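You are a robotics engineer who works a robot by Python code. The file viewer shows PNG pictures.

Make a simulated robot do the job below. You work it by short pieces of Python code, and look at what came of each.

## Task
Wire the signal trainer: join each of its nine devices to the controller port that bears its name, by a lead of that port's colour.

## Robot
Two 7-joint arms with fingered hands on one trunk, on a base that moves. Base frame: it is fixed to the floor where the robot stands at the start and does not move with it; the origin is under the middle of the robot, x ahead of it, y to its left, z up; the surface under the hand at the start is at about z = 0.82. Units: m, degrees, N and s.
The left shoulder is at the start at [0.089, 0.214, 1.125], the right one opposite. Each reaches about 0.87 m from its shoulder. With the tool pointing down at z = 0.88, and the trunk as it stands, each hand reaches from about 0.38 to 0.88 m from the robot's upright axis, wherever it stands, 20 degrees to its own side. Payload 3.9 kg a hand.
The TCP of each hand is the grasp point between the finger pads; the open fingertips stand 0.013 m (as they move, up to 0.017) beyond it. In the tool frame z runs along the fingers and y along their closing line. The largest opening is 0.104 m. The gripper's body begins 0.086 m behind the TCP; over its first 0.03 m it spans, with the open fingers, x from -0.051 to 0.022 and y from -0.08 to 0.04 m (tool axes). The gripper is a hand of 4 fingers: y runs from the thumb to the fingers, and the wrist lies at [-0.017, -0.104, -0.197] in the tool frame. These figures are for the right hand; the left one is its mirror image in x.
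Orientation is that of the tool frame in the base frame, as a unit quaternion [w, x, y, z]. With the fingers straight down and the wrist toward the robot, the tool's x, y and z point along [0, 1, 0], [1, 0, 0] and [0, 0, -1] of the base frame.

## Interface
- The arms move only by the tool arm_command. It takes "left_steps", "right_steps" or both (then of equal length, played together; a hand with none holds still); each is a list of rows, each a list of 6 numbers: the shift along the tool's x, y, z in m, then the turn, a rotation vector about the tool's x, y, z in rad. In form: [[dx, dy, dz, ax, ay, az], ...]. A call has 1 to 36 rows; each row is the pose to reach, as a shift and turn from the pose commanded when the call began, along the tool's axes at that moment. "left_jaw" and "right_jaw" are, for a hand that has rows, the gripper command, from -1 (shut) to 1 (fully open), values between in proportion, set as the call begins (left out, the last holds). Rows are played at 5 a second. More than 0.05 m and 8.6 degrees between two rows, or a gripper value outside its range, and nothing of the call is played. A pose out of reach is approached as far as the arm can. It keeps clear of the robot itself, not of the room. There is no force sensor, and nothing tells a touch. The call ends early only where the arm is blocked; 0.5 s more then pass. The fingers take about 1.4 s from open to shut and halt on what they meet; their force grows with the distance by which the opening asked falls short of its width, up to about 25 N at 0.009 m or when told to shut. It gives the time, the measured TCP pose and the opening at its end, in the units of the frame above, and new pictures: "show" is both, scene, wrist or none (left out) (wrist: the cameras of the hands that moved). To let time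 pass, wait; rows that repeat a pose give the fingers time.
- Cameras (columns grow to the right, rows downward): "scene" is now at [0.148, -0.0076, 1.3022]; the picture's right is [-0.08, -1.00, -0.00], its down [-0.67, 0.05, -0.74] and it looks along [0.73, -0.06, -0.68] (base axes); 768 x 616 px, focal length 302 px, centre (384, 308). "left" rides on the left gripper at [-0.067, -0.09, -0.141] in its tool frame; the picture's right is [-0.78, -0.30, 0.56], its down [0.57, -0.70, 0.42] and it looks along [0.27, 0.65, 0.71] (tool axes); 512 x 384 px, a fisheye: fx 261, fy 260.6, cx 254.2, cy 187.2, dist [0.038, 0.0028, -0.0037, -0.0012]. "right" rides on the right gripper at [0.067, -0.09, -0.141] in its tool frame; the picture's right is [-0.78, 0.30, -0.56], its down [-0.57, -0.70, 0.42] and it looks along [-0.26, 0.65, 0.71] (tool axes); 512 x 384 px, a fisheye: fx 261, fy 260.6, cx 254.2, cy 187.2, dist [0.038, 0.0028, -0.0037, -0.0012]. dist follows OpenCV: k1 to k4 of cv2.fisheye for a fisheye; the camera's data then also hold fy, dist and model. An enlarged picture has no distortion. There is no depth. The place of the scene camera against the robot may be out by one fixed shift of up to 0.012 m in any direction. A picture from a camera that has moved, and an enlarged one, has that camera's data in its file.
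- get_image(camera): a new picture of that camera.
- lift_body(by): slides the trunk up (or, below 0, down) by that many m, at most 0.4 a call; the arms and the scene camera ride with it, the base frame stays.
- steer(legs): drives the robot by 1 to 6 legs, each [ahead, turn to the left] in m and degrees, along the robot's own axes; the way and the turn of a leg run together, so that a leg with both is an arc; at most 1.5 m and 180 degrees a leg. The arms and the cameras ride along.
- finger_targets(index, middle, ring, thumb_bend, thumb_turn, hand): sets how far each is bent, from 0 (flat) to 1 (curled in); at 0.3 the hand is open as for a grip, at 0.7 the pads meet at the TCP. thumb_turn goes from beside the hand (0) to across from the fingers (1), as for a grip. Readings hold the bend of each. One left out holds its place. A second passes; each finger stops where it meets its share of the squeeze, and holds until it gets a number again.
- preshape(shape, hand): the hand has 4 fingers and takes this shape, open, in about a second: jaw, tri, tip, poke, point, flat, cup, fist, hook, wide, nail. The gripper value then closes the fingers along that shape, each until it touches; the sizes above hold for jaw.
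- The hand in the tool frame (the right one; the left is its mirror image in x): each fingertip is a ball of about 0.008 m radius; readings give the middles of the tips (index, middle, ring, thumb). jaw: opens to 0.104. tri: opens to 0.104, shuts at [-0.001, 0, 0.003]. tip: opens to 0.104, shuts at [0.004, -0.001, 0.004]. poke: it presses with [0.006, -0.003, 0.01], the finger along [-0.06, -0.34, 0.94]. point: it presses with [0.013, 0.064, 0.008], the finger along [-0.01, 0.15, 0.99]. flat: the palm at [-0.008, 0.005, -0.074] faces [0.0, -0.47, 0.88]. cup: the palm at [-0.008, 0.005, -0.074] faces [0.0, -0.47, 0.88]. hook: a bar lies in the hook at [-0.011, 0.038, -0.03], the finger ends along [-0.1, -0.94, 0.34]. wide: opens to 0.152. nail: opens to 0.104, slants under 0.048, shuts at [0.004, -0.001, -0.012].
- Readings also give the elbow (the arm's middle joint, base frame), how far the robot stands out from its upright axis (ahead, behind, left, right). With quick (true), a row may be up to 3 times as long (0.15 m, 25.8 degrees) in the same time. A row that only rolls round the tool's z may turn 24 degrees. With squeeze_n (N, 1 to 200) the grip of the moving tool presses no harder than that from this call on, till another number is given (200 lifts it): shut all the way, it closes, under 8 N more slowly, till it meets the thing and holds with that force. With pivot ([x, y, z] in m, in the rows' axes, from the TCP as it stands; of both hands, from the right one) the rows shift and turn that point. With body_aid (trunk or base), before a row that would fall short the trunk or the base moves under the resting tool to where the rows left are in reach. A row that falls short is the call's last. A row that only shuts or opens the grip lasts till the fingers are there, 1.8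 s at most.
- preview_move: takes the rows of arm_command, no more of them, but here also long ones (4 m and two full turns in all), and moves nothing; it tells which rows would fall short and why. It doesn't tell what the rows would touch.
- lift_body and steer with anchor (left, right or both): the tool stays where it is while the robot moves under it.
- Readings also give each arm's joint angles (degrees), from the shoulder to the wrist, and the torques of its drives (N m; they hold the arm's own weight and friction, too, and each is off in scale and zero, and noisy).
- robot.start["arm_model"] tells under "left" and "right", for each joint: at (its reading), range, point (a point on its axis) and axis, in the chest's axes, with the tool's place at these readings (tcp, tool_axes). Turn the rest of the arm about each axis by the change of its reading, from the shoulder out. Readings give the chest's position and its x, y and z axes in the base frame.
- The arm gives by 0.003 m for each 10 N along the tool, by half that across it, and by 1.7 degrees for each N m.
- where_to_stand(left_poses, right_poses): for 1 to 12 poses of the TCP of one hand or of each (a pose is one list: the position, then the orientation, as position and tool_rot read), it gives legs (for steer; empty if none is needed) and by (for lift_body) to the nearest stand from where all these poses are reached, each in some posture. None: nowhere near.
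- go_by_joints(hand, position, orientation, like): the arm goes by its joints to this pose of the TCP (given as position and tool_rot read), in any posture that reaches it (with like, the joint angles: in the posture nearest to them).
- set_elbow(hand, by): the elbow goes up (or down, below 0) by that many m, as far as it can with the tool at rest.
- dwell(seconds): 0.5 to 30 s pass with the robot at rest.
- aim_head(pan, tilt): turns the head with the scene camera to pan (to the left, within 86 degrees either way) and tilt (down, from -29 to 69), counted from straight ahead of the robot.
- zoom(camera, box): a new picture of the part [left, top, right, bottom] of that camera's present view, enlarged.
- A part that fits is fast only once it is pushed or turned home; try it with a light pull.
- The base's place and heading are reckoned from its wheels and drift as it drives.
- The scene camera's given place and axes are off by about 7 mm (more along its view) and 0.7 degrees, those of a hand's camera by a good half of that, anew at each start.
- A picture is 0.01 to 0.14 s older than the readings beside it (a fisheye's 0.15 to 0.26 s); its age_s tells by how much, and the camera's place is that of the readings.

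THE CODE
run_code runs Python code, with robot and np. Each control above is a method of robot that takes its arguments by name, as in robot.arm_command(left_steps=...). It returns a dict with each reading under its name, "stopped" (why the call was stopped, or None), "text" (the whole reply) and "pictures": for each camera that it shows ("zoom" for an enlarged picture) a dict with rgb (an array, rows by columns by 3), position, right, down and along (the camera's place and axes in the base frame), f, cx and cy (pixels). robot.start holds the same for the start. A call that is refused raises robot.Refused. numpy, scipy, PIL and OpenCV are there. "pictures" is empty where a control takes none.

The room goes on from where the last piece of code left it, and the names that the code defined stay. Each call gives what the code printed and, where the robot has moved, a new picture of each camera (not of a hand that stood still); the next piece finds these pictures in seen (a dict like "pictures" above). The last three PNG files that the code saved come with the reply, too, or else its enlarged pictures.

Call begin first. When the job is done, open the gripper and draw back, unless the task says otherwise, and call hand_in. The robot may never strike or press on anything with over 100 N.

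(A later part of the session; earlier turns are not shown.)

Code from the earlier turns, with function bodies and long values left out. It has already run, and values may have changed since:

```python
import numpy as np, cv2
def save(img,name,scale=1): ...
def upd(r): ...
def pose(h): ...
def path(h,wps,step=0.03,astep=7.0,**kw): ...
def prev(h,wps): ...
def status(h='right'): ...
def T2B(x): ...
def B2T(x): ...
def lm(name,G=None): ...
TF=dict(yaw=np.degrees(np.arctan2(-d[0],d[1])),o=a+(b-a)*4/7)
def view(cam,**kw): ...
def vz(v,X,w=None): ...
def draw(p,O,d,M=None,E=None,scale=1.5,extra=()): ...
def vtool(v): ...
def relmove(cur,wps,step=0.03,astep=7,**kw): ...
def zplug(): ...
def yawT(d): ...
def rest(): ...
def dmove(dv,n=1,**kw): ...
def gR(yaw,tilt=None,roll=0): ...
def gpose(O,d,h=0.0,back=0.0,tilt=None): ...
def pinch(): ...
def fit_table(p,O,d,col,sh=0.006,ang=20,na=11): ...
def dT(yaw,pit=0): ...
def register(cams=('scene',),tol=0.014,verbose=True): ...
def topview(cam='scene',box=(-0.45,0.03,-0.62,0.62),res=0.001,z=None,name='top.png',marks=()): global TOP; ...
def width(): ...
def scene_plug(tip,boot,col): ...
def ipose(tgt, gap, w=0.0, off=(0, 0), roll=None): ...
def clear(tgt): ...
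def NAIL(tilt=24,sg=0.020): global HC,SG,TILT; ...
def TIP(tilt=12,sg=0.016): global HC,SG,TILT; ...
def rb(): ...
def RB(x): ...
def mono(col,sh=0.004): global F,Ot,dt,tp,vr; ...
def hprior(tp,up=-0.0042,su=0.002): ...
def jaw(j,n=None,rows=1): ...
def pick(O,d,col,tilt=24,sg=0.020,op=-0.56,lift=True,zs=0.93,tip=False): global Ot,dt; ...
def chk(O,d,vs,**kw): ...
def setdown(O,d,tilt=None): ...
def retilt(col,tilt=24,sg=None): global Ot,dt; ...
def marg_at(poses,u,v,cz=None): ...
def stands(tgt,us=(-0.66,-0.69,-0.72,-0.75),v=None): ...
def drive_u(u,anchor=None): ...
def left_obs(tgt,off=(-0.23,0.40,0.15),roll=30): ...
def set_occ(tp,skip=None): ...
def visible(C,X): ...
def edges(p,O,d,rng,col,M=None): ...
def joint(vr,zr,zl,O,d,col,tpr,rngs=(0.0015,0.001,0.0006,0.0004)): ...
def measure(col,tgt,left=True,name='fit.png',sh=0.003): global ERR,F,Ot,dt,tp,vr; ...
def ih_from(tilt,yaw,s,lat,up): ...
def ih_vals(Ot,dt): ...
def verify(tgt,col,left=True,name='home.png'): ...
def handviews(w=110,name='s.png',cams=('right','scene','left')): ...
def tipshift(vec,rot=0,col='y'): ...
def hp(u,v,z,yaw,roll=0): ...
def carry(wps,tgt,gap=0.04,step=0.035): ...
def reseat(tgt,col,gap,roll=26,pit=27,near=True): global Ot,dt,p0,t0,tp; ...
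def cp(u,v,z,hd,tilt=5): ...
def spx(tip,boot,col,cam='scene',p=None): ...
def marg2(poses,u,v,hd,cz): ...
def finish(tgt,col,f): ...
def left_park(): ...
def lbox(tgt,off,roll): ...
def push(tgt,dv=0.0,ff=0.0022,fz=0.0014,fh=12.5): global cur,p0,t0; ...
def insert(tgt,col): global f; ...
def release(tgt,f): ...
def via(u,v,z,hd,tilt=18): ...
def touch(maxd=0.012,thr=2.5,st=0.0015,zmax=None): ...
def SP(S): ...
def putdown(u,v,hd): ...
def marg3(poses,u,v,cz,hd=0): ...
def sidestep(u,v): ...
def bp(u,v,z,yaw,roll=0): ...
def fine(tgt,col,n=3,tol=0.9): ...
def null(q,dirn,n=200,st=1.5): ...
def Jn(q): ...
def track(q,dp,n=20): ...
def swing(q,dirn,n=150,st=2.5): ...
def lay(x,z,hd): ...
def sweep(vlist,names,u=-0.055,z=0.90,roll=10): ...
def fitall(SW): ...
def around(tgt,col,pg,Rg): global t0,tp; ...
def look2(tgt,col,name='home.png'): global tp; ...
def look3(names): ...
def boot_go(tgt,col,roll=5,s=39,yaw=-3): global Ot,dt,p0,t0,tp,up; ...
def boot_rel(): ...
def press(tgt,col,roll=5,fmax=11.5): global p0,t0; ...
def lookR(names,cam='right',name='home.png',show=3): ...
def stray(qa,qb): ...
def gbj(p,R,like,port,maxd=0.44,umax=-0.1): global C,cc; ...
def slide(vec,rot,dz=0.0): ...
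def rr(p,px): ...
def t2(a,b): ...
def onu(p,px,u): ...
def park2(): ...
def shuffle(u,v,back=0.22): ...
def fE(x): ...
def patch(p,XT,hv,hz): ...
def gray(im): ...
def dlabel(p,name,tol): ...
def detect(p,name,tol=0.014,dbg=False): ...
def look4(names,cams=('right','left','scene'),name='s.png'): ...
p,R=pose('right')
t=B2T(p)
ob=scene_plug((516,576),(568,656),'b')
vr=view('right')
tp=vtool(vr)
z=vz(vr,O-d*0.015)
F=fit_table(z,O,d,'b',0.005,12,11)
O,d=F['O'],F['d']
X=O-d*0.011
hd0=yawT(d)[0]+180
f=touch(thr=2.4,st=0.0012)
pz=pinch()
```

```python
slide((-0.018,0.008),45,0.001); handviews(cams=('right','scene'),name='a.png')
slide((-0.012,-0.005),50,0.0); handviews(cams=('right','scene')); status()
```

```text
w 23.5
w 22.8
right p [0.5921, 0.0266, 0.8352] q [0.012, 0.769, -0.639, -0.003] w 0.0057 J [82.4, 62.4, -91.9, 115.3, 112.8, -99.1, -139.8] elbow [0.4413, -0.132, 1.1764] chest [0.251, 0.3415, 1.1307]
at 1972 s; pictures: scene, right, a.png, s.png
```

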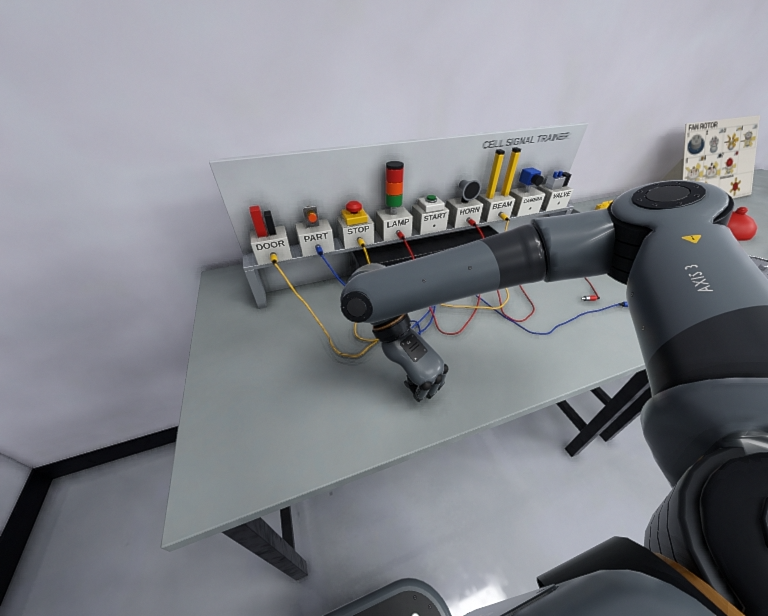

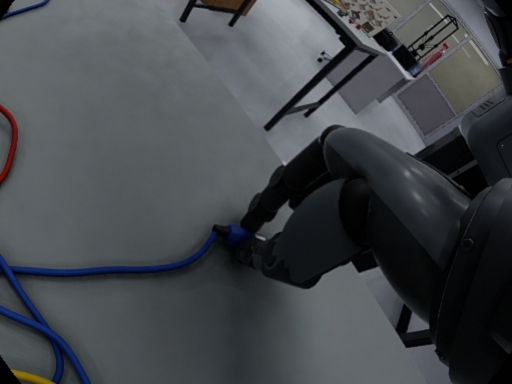

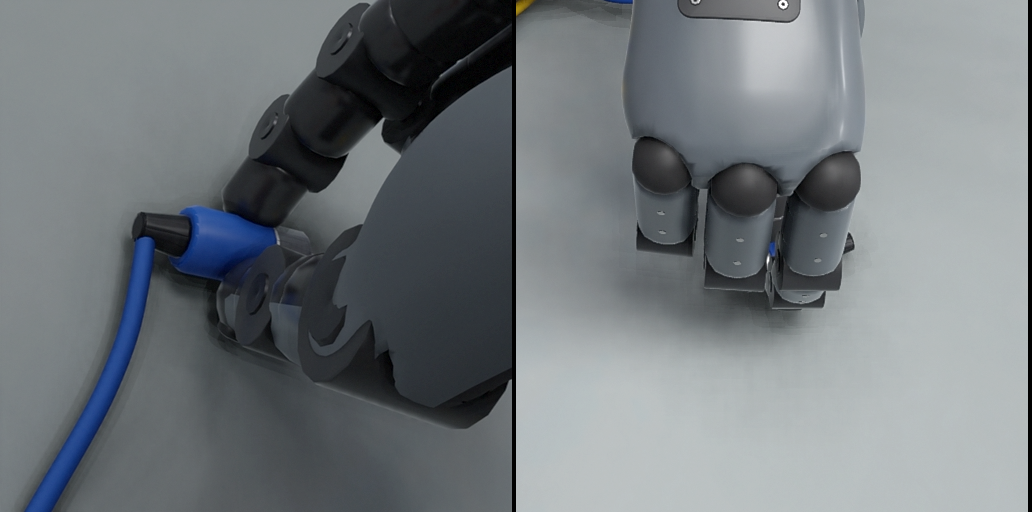

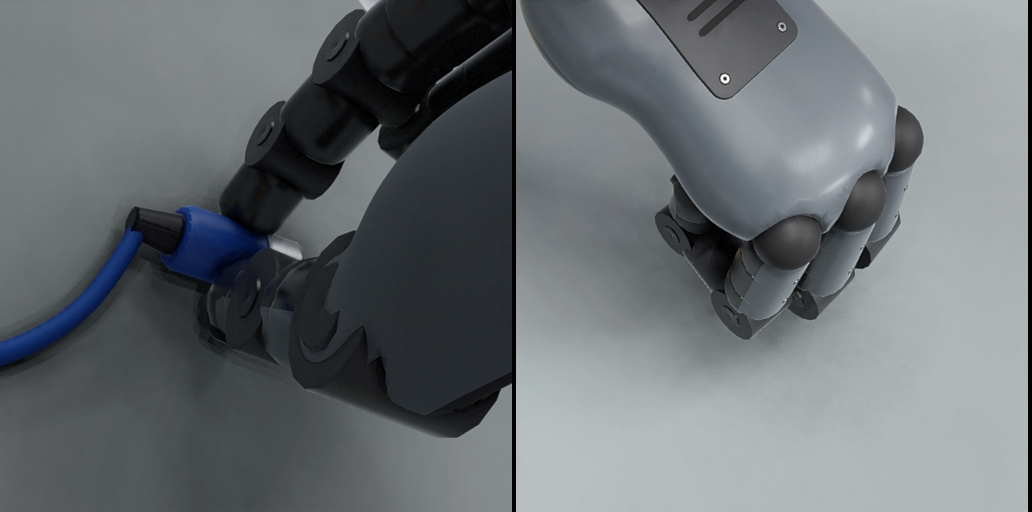

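```python
slide((-0.035,0.045),22,0.0); robot.dwell(seconds=3); rest(); handviews(w=200,cams=('right','scene')); status()
```

```text
w 21.9
right p [0.5696, 0.0771, 0.8343] q [0.013, 0.875, -0.484, 0.001] w 0.0057 J [83.5, 56.4, -92.4, 125.7, 105.8, -101.6, -143.1] elbow [0.4647, -0.1131, 1.1665] chest [0.2509, 0.3415, 1.1307]
at 1979 s; pictures: scene, right, s.png
```

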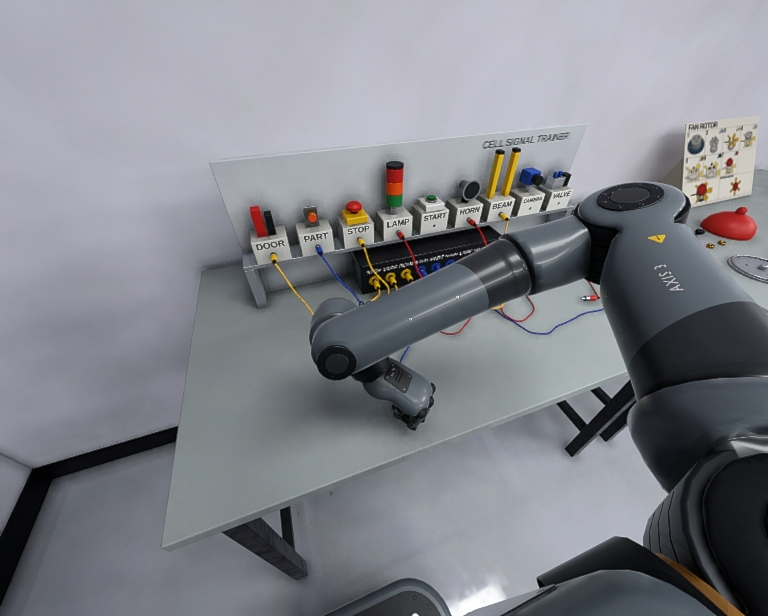

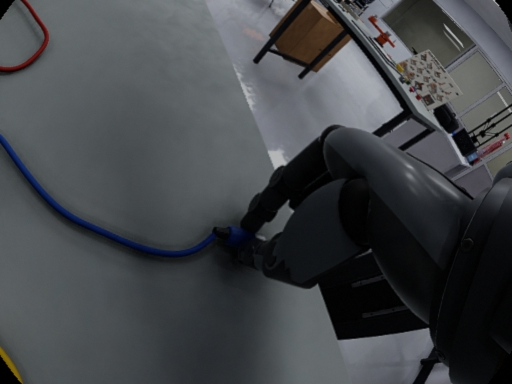

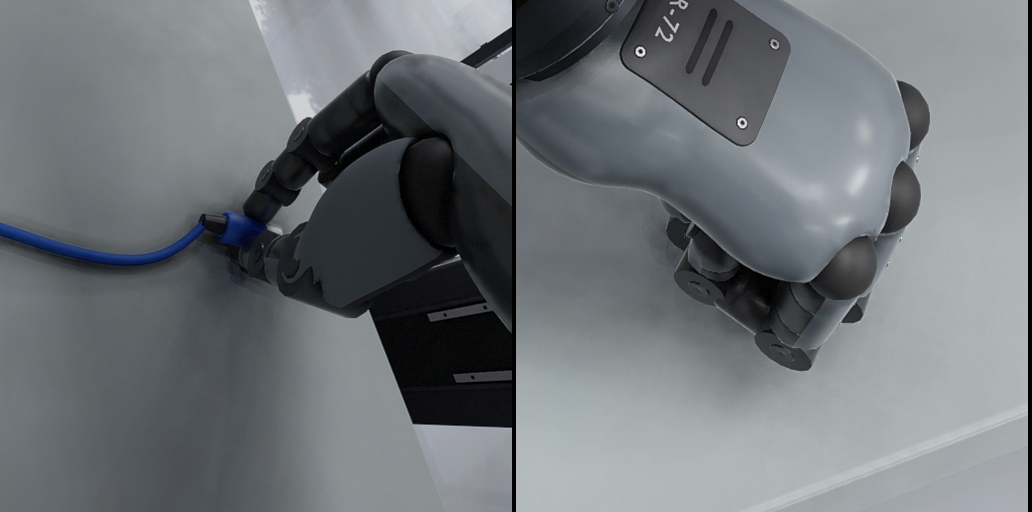

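```python
slide((0.02,-0.09),-10,0.0); slide((0.012,-0.10),-20,0.0); handviews(w=200,cams=('right','scene'),name='a.png')
dmove([0,0,-0.001]); jaw(-0.56); dmove([0,0,0.015],2); dmove([0,0,0.08],3); rest()
p,R=pose('right'); t=B2T(p)
path('right',[(T2B((t[0],t[1]-0.04,0.97)),gR(TF['yaw']+235,0)),(T2B((t[0],t[1]-0.10,0.98)),gR(TF['yaw']+170,0)),(T2B((-0.28,-0.14,0.99)),gR(TF['yaw']+125,8))],step=0.035,astep=8); rest(); status()
topview(box=(-0.42,0.02,-0.25,0.35),res=0.0005)
```

```text
w 22.1
w 21.3
right p [0.5436, -0.2995, 0.9887] q [-0.055, 0.677, 0.733, 0.043] w 0.0232 J [80.7, 120.8, -88.6, 99.1, 134.6, -56.1, -33.9] elbow [0.1664, -0.1425, 1.2365] chest [0.2519, 0.3415, 1.1294]
at 1997 s; pictures: scene, right, a.png, top.png
```

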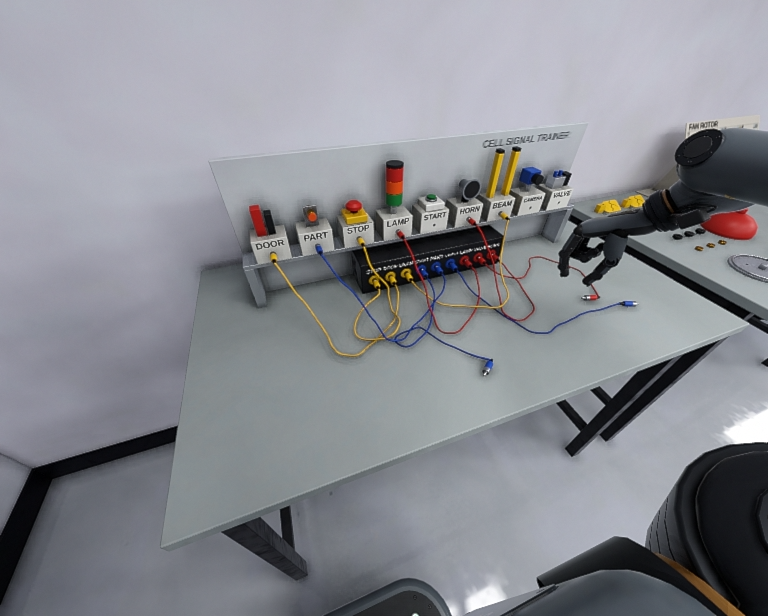

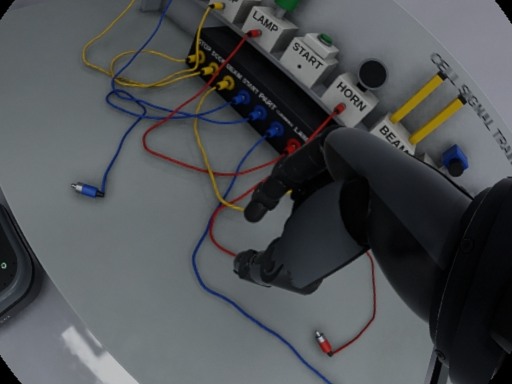

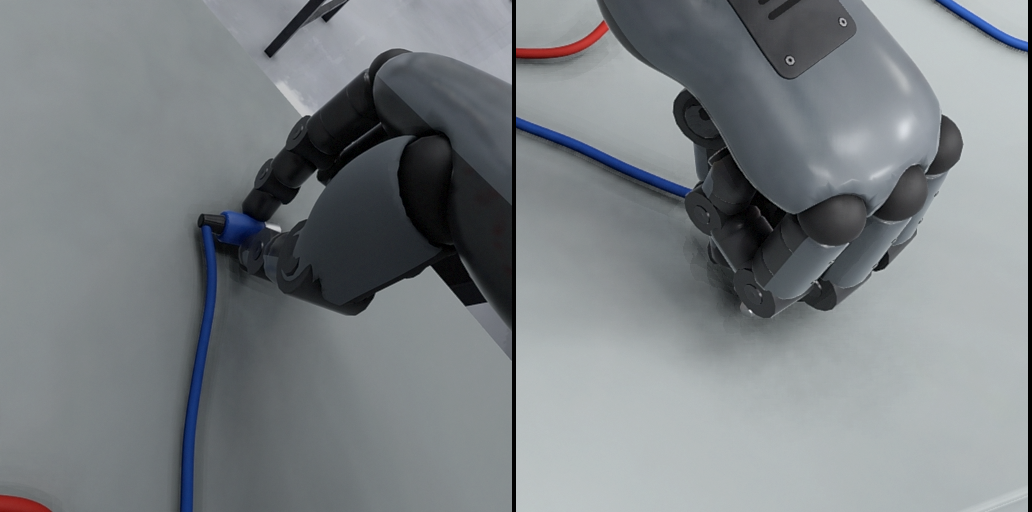

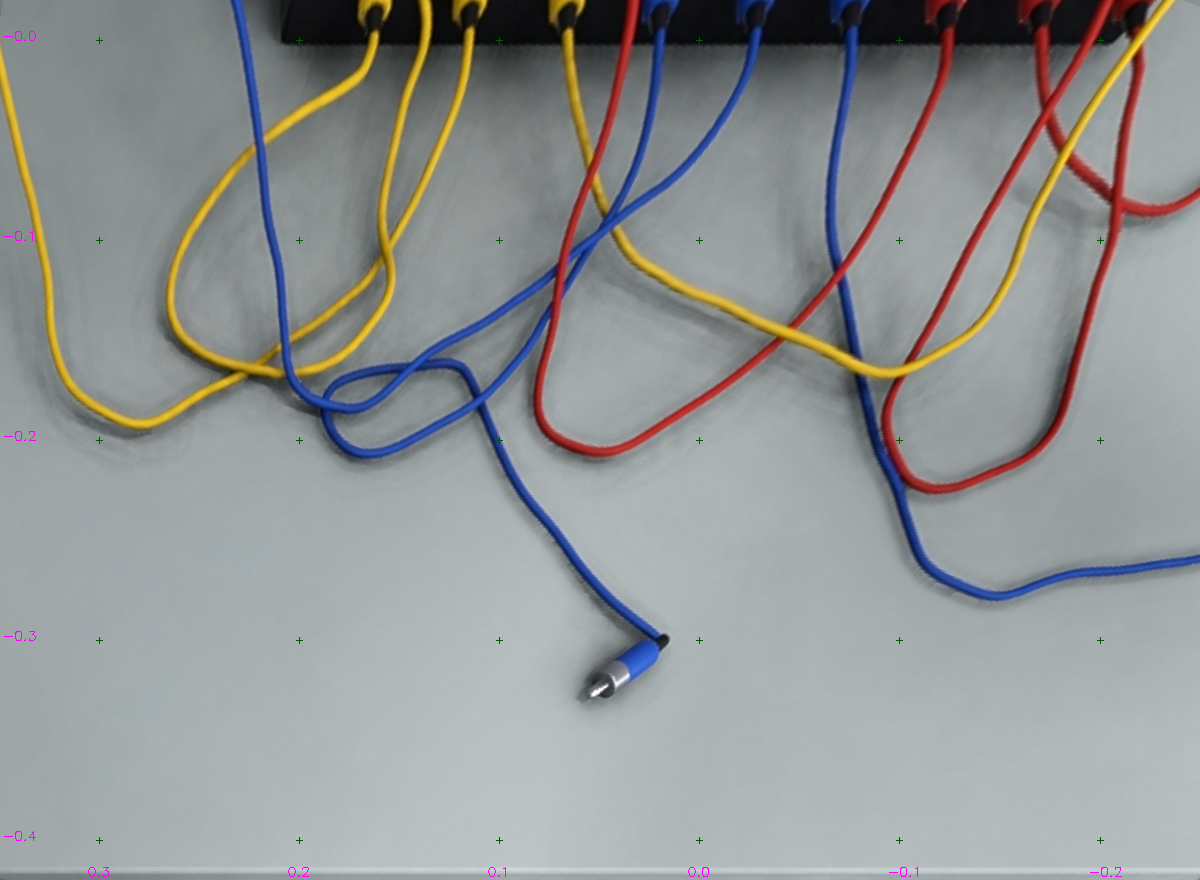

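```python
ob=scene_plug((590,693),(668,636),'b'); O,d=ob[0],ob[1]
NAIL(24,0.019); p,R=gpose(O,d,0.13)
gbj(p,R,[10,70,-10,120,90,-60,10],np.array([-0.3,0,1.0]),maxd=0.5,umax=-0.15)
print(prev('right',[gpose(O,d,0.05),gpose(O,d,0.0)])[:100])
res=pick(O,d,'b',tilt=24,sg=0.019); print(res,width()); status()
```

```text
scene plug [-0.3239  0.0508  0.8259] (126.5, 4.1) 66 80 84
[-22.  73.  31. 123. 105. -74.   4.] 0.0 [-0.31 -0.14  0.93] [-0.24  0.09  0.99] maxd 0.14
right p [0.5554, -0.1202, 0.9465] q [-0.184, 0.655, 0.727, 0.098] w 0.0232 J [-21.3, 72.4, 30.5, 122.9, 103.9, -74.8, 4.2] elbow [0.1432, -0.1516, 1.06] chest [0.2511, 0.3412, 1.1312]
40.6
every row is in reach
right fingertips at the last pose, as now bent (base frame): [[0.574, -0.11, 0
hover e [-0.2  0.5 -1.4  4.5 -1.5  4.6] 9 plug [-0.3238  0.0512  0.8261] (126.8, -0.3) 61 67 77 moved [0.2 0.4 0.2]
touch [-0.3123  0.0353  0.8291] [ 2.  -0.1 -2.4] above axis 3.2
shut 25.7
inhand tilt 22.5 yaw -7.1 s 17.7 lat -1.5 up -5.1 53 61 [58] w 24.9 
True 24.9
right p [0.5565, -0.1214, 0.831] q [-0.183, 0.653, 0.729, 0.094] w 0.006 J [-21.0, 67.6, 14.1, 119.1, 94.1, -64.8, -3.9] elbow [0.1405, -0.1389, 1.0317] chest [0.2511, 0.3412, 1.1312]
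at 2014 s; pictures: scene, right, pick.png
```

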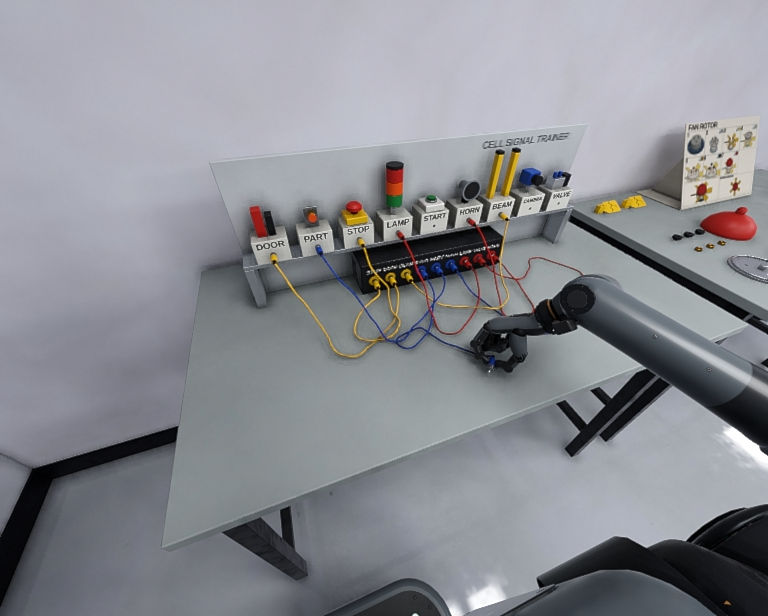

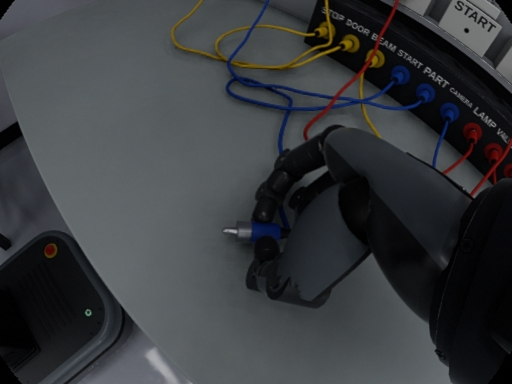

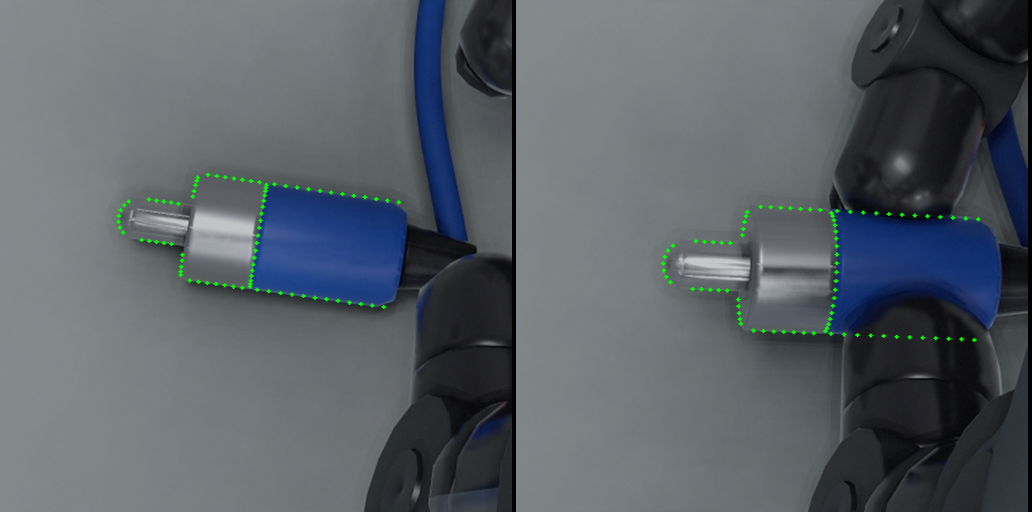

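```python
tgt='d:START'; ROLL=29; MINP=23
wp=[hp(-0.31,0.05,0.91,124),hp(-0.20,0.04,1.00,100),hp(-0.12,0.01,1.03,65,5),hp(-0.09,-0.01,1.01,28,18)]
print(prev('right',wp)[:100])
path('right',wp,step=0.025,astep=7); rest(); status(); print(width())
```

```text
every row is in reach
right fingertips at the last pose, as now bent (base frame): [[0.745, -0.241, 
right p [0.7431, -0.2267, 1.002] q [-0.178, 0.967, -0.11, 0.145] w 0.0068 J [45.7, 71.7, -28.5, 95.8, 63.5, -99.9, 115.9] elbow [0.3452, -0.1768, 1.1055] chest [0.2517, 0.3415, 1.1325]
24.4
at 2019 s; pictures: scene, right
```

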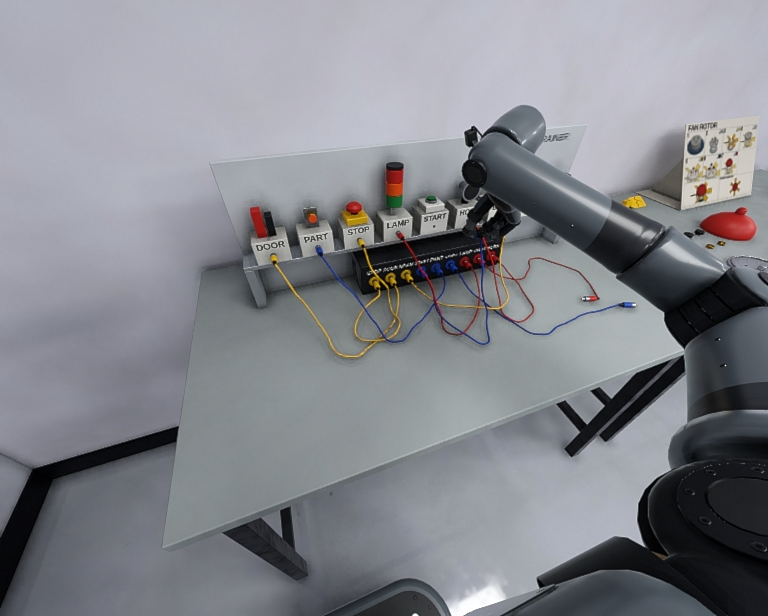

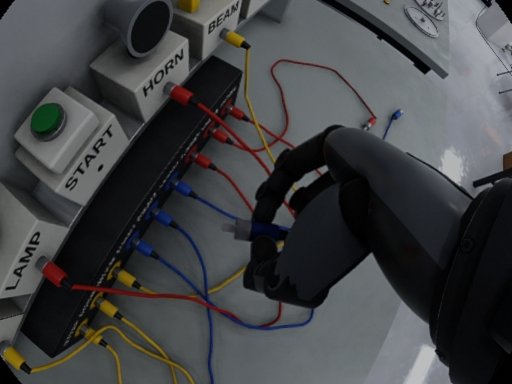

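```python
ROLL=25
upd(robot.lift_body(by=0.06,anchor='right')); rest()
L=lm(tgt); wp=[ipose(tgt,0.07,off=(0,0.015)),ipose(tgt,0.04)]; print(prev('right',wp+[ipose(tgt,-0.02,1)])[:60])
path('right',wp,step=0.02,astep=6); status()
print(left_obs(tgt,off=(-0.23,0.40,0.15),roll=35)); rest()
measure('b',tgt); clear(tgt)
```

```text
every row is in reach
right fingertips at the last pose, as 
right p [0.8204, -0.2289, 0.9575] q [-0.196, 0.898, -0.351, 0.181] w 0.0068 J [54.4, 51.8, -38.7, 69.4, 55.0, -96.6, 138.6] elbow [0.431, -0.1279, 1.1206] chest [0.2516, 0.341, 1.1912]
True
tilt 21.2 yaw -2.8 s 18.4 lat -1.6 up -4.6 | R (58, 64) L (35, 43) lm 0 11 e [-0.8 -0.  -1.1] k -0.1% | tip [-41.37  -1.99   2.59] dir (-4.6, -0.0)
cam at home [ 0.0497 -0.0011  1.1348] ik (array([ 70.7116,  46.3807, -60.6845,  45.5482,  68.0477, -82.6699, 129.6163]), np.float64(5.206982697492125e-06))
at 2028 s; pictures: scene, right, left, fit.png
```

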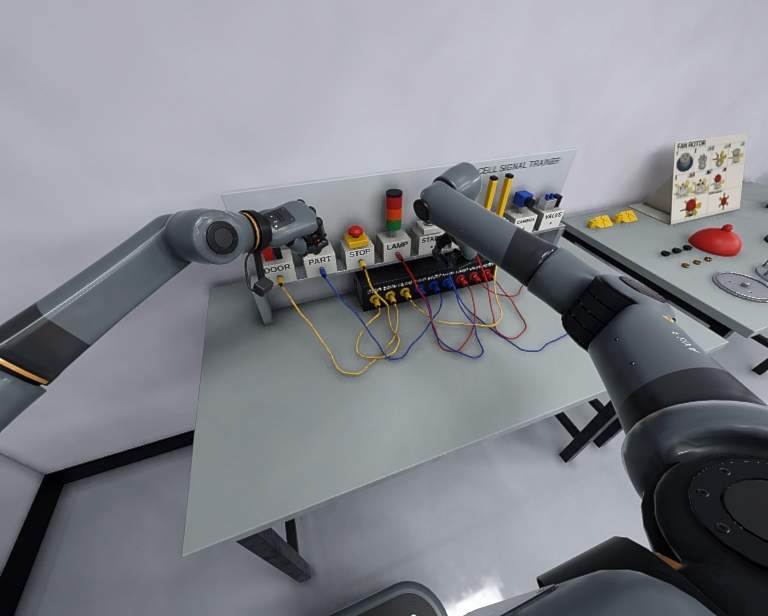

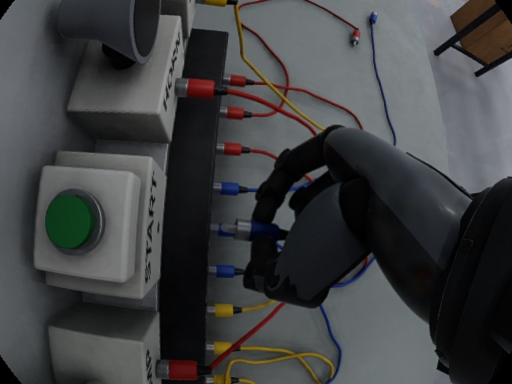

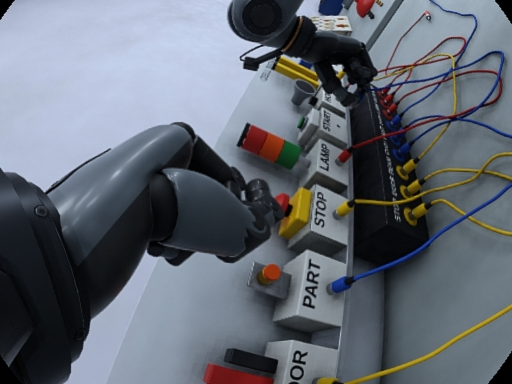

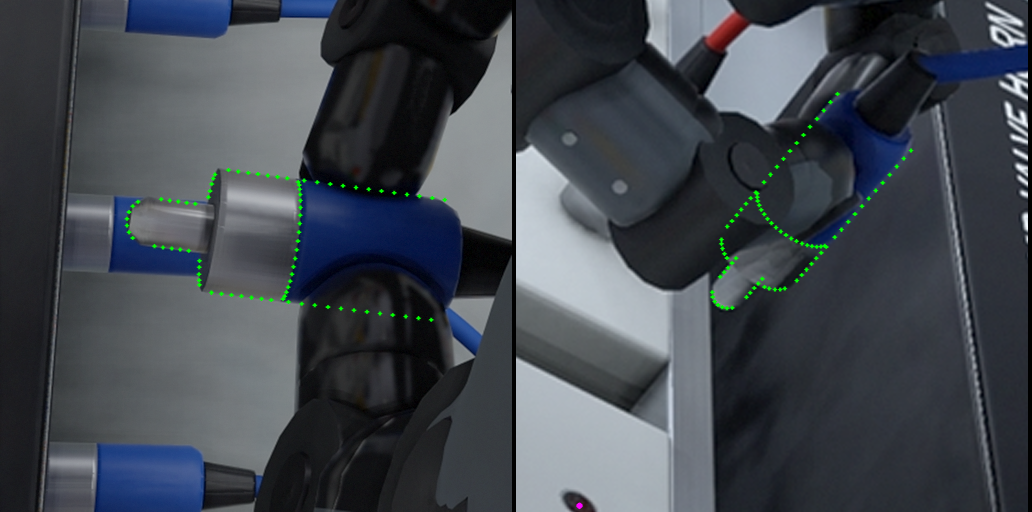

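```python
ok=fine(tgt,'b'); print(ok)
if ok: insert(tgt,'b')
```

```text
tilt 21.1 yaw -3.0 s 18.5 lat -1.6 up -4.6 | R (55, 61) L (33, 44) lm 0 13 e [ 0.6 -0.7 -1.4] k 0.3% | tip [-2.06 -1.21 -0.94] dir (-0.6, 1.7)
tilt 21.2 yaw -2.9 s 18.5 lat -1.6 up -4.6 | R (55, 60) L (32, 42) lm 0 12 e [ 0.1  0.1 -0.3] k 0.3% | tip [-1.52 -0.84 -0.88] dir (-0.7, 1.6)
tilt 21.3 yaw -2.9 s 18.5 lat -1.6 up -4.5 | R (57, 63) L (33, 43) lm 0 12 e [ 0.1 -0.6 -1.4] k 0.2% | tip [-3.5   1.62  0.98] dir (-1.0, 1.6)
False
at 2032 s; pictures: scene, right, fit.png
```

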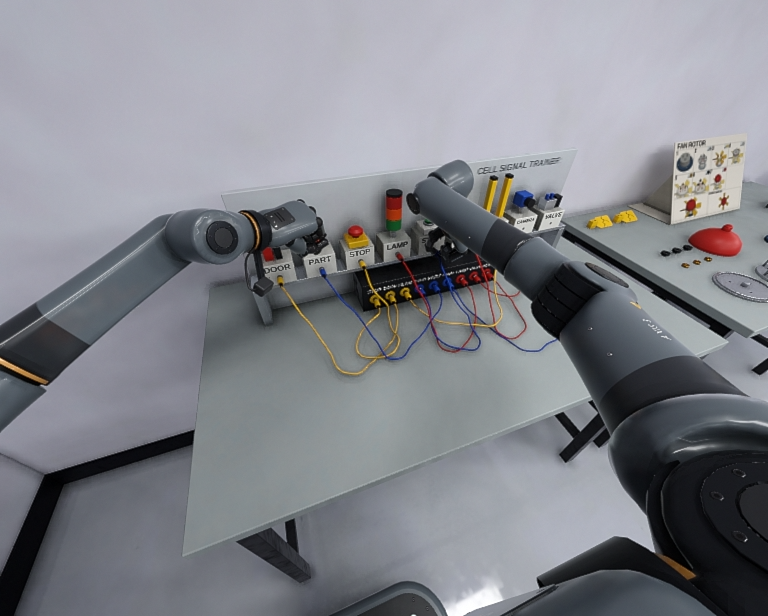

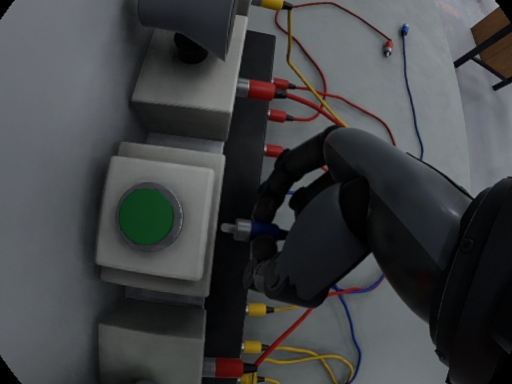

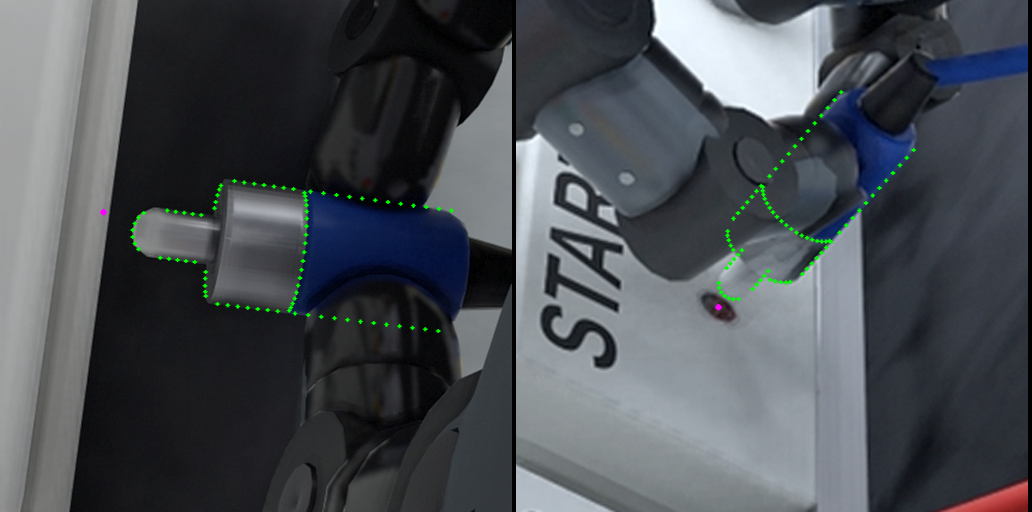

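```python
ok=fine(tgt,'b',n=4); print(ok)
if ok: insert(tgt,'b')
```

```text
tilt 21.2 yaw -2.9 s 18.5 lat -1.6 up -4.5 | R (57, 63) L (33, 45) lm 0 12 e [0.4 0.1 0.2] k 0.2% | tip [-2.29 -0.54  0.38] dir (-1.0, 1.7)
True
0.5:0.5(2|-0.2,-0.5) -1.5:0.9(3|0.2,-1.2) -3.5:1.0(5|-1.1,-2.4) -5.5:2.6(7|0.2,-1.2) -7.5:3.7(7|-0.1,0.7) -9.5:5.0(8|-0.1,0.5) -11.5:6.0(10|-1.5,0.2) -13.5:7.6(10|-1.1,-0.0) -15.5:6.0(13|-0.8,0.2) -17.0:6.7(13|-0.7,0.2) -18.3:8.4(14|-0.8,-0.5) -19.6:9.9(15|-0.7,-0.5) -20.9:10.4(17|-0.9,-1.1) -22.0:10.5(18|-0.8,-1.1) -23.2:11.4(17|0.8,-0.2)
F [11.4  3.2  3.1] fb [ 1.7 -1.2]
at 2042 s; pictures: scene, right, fit.png, home.png
```

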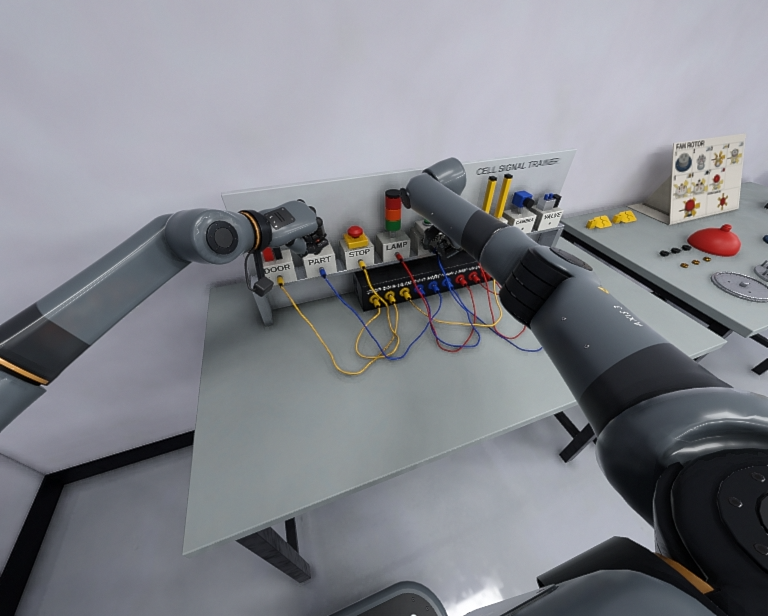

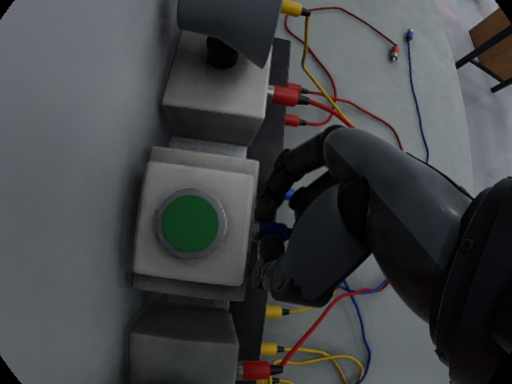

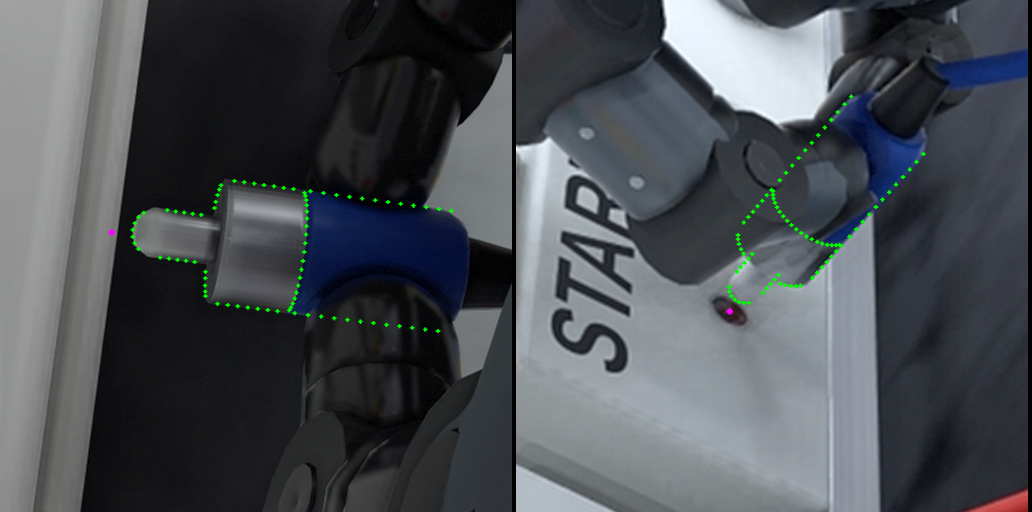

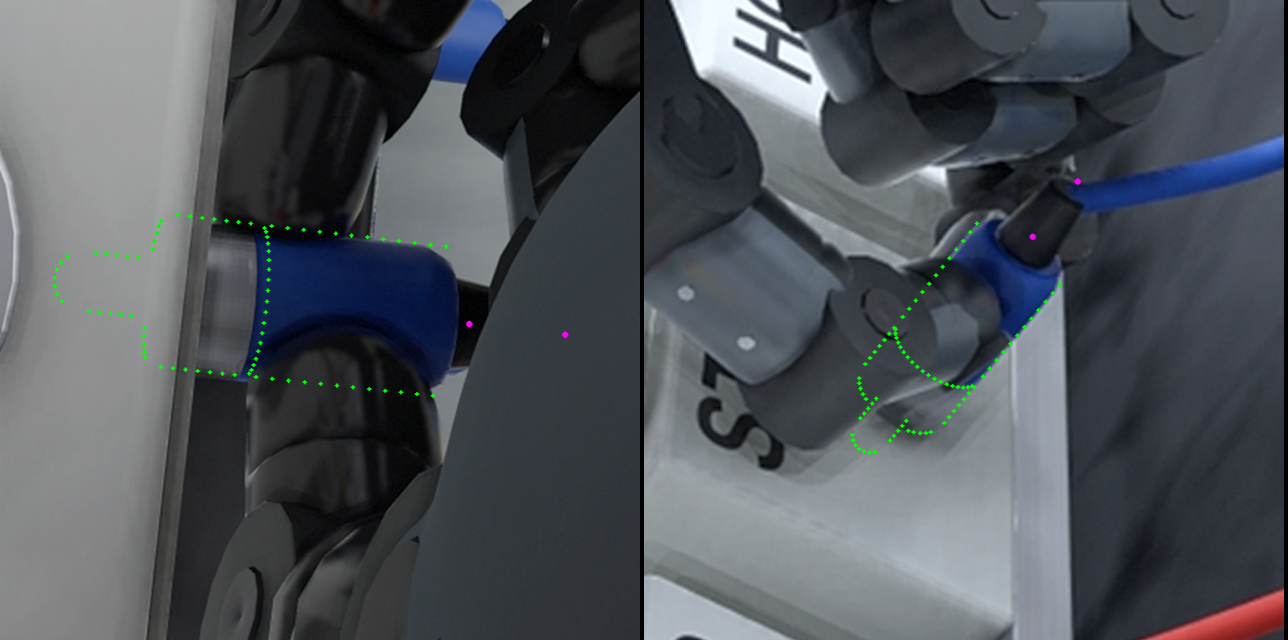

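```python
release(tgt,f); verify(tgt,'b')
dmove([0,0,0.02]-dT(0)*0.04,2); via(-0.20,-0.22,1.05,60,18); rest(); status()
_=look4(['d:START','d:LAMP','d:HORN','d:BEAM'],cams=('left','scene','right'))
_=look4(['p:STOP','p:DOOR','p:BEAM','p:START'],cams=('left','scene'),name='a.png')
_=look4(['p:PART','p:CAMERA','p:LAMP','p:VALVE','p:HORN'],cams=('left','right','scene'),name='b.png')
```

```text
eased [4.4 2.8 0.5]
VERIFY d:START [0.5  1.21 0.5 ] (-0.1, 0.8) 91 112
right p [0.5983, -0.398, 1.0489] q [-0.078, 0.956, 0.248, 0.138] w 0.0237 J [-15.6, 96.8, 14.2, 91.7, 83.6, -54.9, 53.9] elbow [0.192, -0.1719, 1.2285] chest [0.2518, 0.3416, 1.1898]
lm [9, 17, 9]
d:START 2 [0.27 0.06 0.08] (0.2, 1.0) 132
d:LAMP 2 [-0.32  0.12  0.47] (1.8, 1.3) 122
d:HORN 3 [-0.26 -0.19  0.05] (1.5, 0.8) 175
d:BEAM 3 [-0.3   0.01  0.01] (-0.5, 2.6) 185
lm [9, 17]
p:STOP 2 [-0.52 -0.27 -0.58] (-2.2, 1.0) 118
p:DOOR 2 [-0.38 -0.02 -0.13] (-1.9, -0.0) 116
p:BEAM 2 [-0.42 -0.73 -0.65] (-0.8, -0.6) 110
p:START 2 [ 0.48  0.14 -0.11] (2.5, 3.4) 120
lm [9, 9, 17]
p:PART 3 [-0.12  0.13 -0.02] (0.2, 0.4) 166
p:CAMERA 3 [0.06 0.13 0.08] (0.4, 0.3) 168
p:LAMP 3 [-0.28  0.41  0.42] (3.8, 2.2) 152
p:VALVE 3 [-0.12  0.21  0.34] (0.9, 1.4) 169
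p:HORN 3 [-0.03  0.18  0.25] (0.8, 1.2) 182
at 2051 s; pictures: scene, right, s.png, a.png, b.png
```

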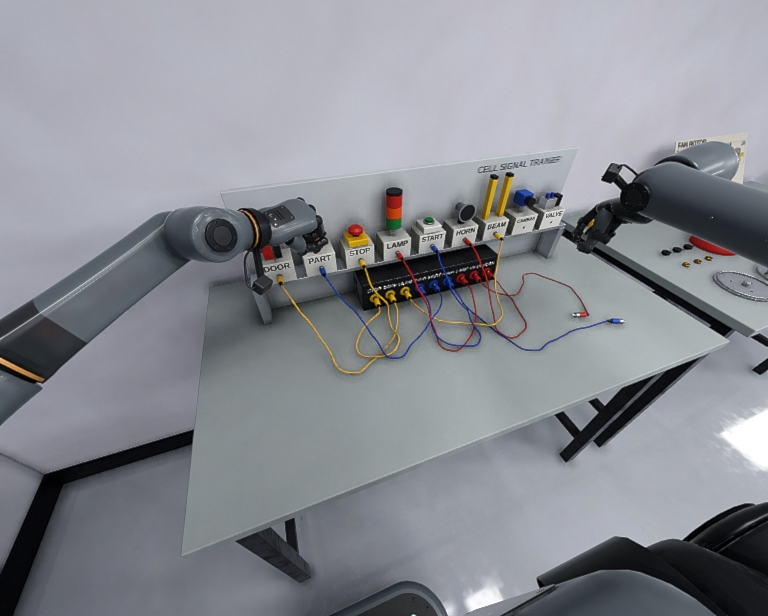

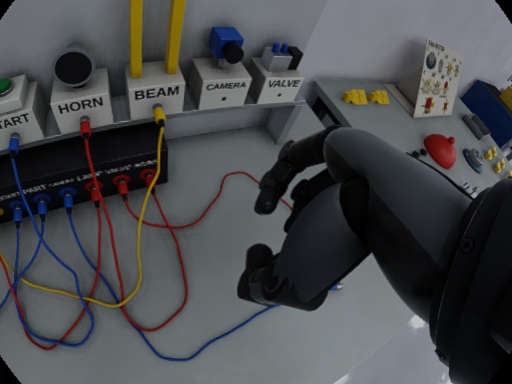

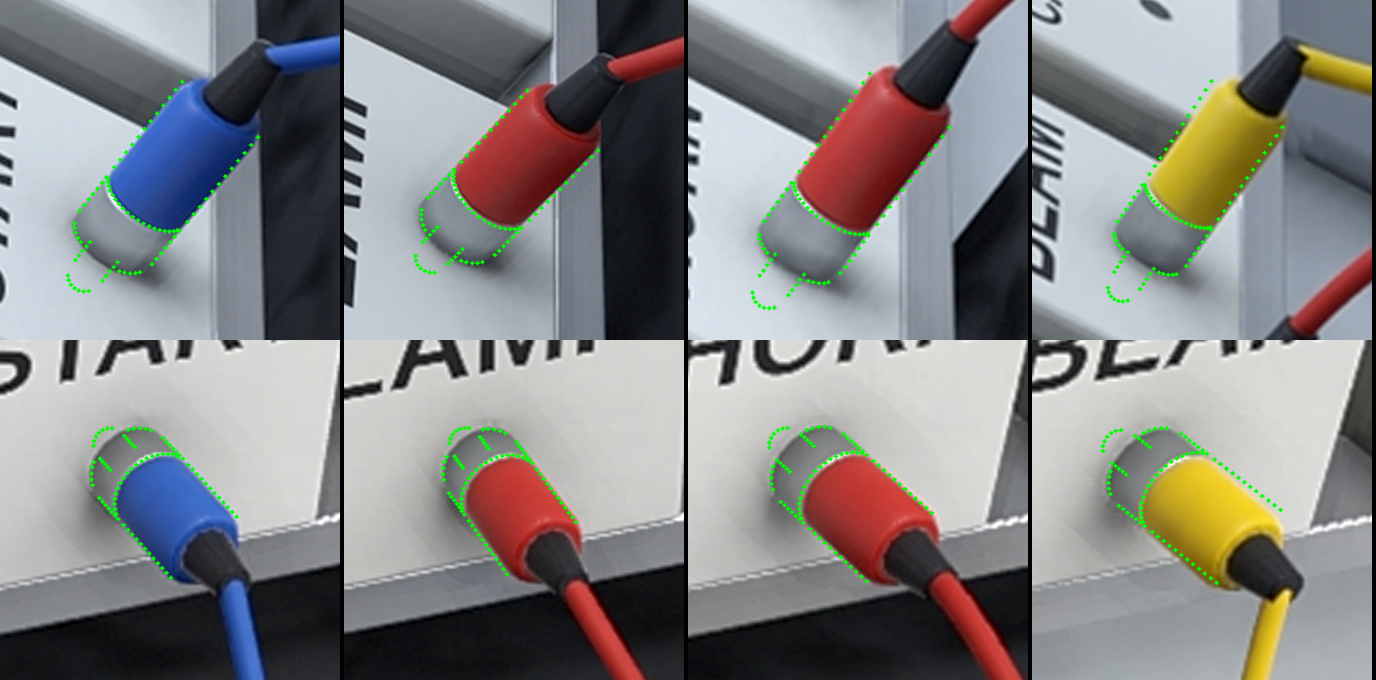

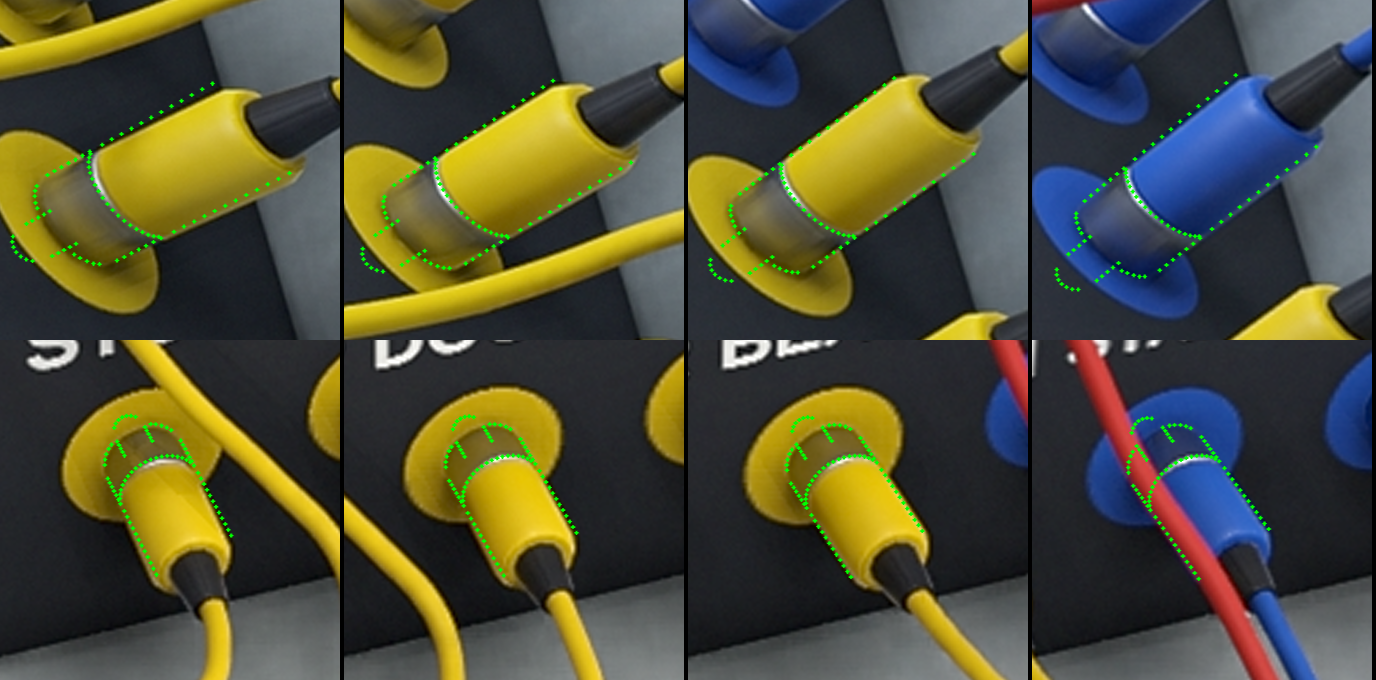

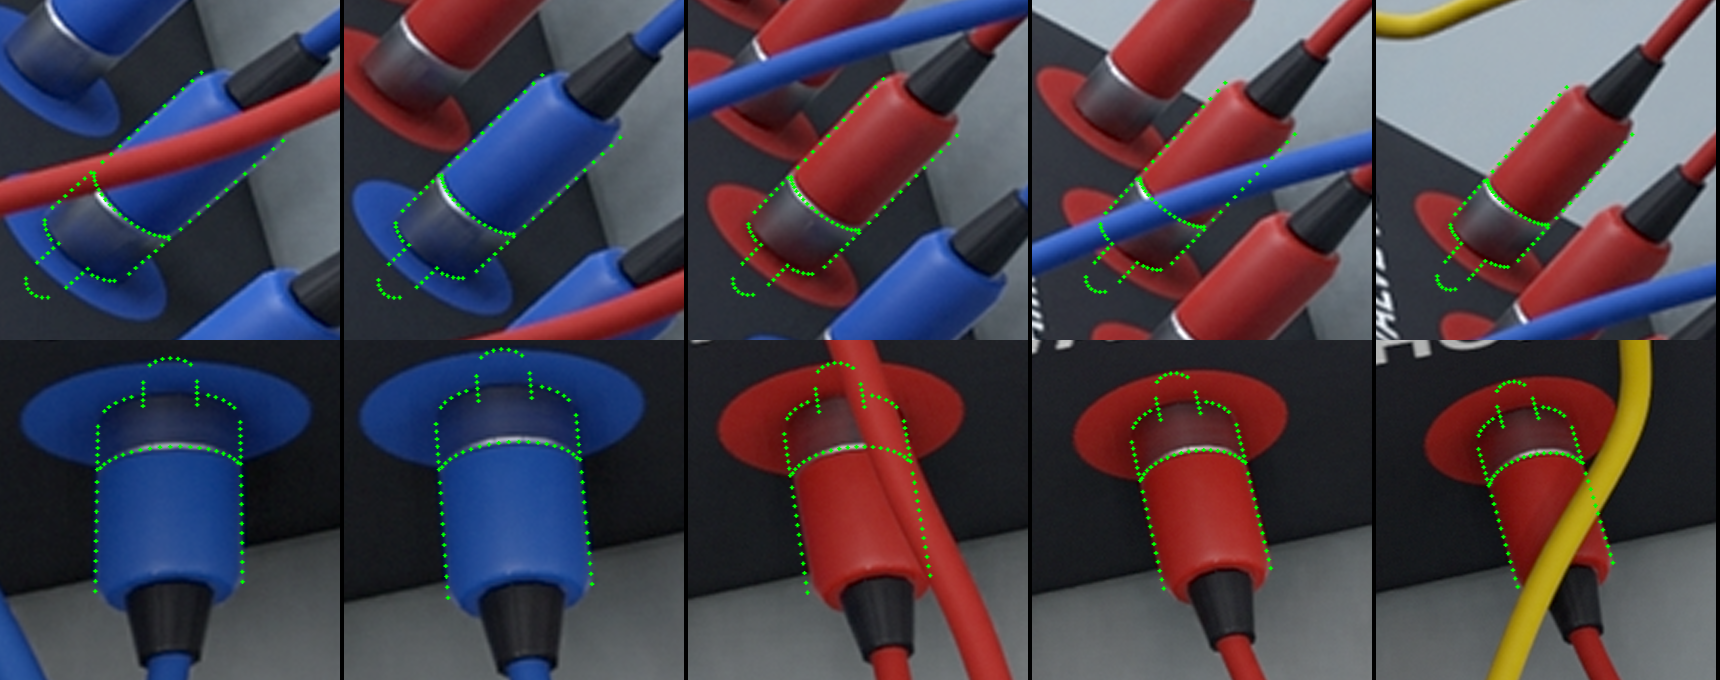

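```python
left_park(); x=rb(); via(x[0]+0.46,x[1]-0.44,1.12,95,12); upd(robot.lift_body(by=-0.065)); rest(); status()
upd(robot.steer(legs=[[-0.15,0]])); rest()
r=sidestep(-0.735,0.03); print(r['stopped'])
upd(robot.aim_head(pan=-10,tilt=42)); rest()
register(('scene',),tol=0.03); register(('scene',))
topview(box=(-0.42,0.02,-0.6,0.3),res=0.0008)
```

```text
right p [0.5784, -0.2066, 1.0532] q [-0.073, 0.841, 0.531, 0.071] w 0.0237 J [-26.1, 83.2, 46.2, 122.0, 88.0, -75.6, 35.0] elbow [0.1468, -0.162, 1.1132] chest [0.2516, 0.3406, 1.1267]
None
reg [17] [-3.7  1.6  4.2] cost 0.2 robot [-0.7326  0.0272] 1.5
reg [18] [-0.   0.1  0.2] cost 314.7 robot [-0.7325  0.0273] 1.5
reg [18] [ 0.1  0.  -0.2] cost 0.2 robot [-0.7326  0.0272] 1.5
at 2071 s; pictures: scene, right, left, top.png
```

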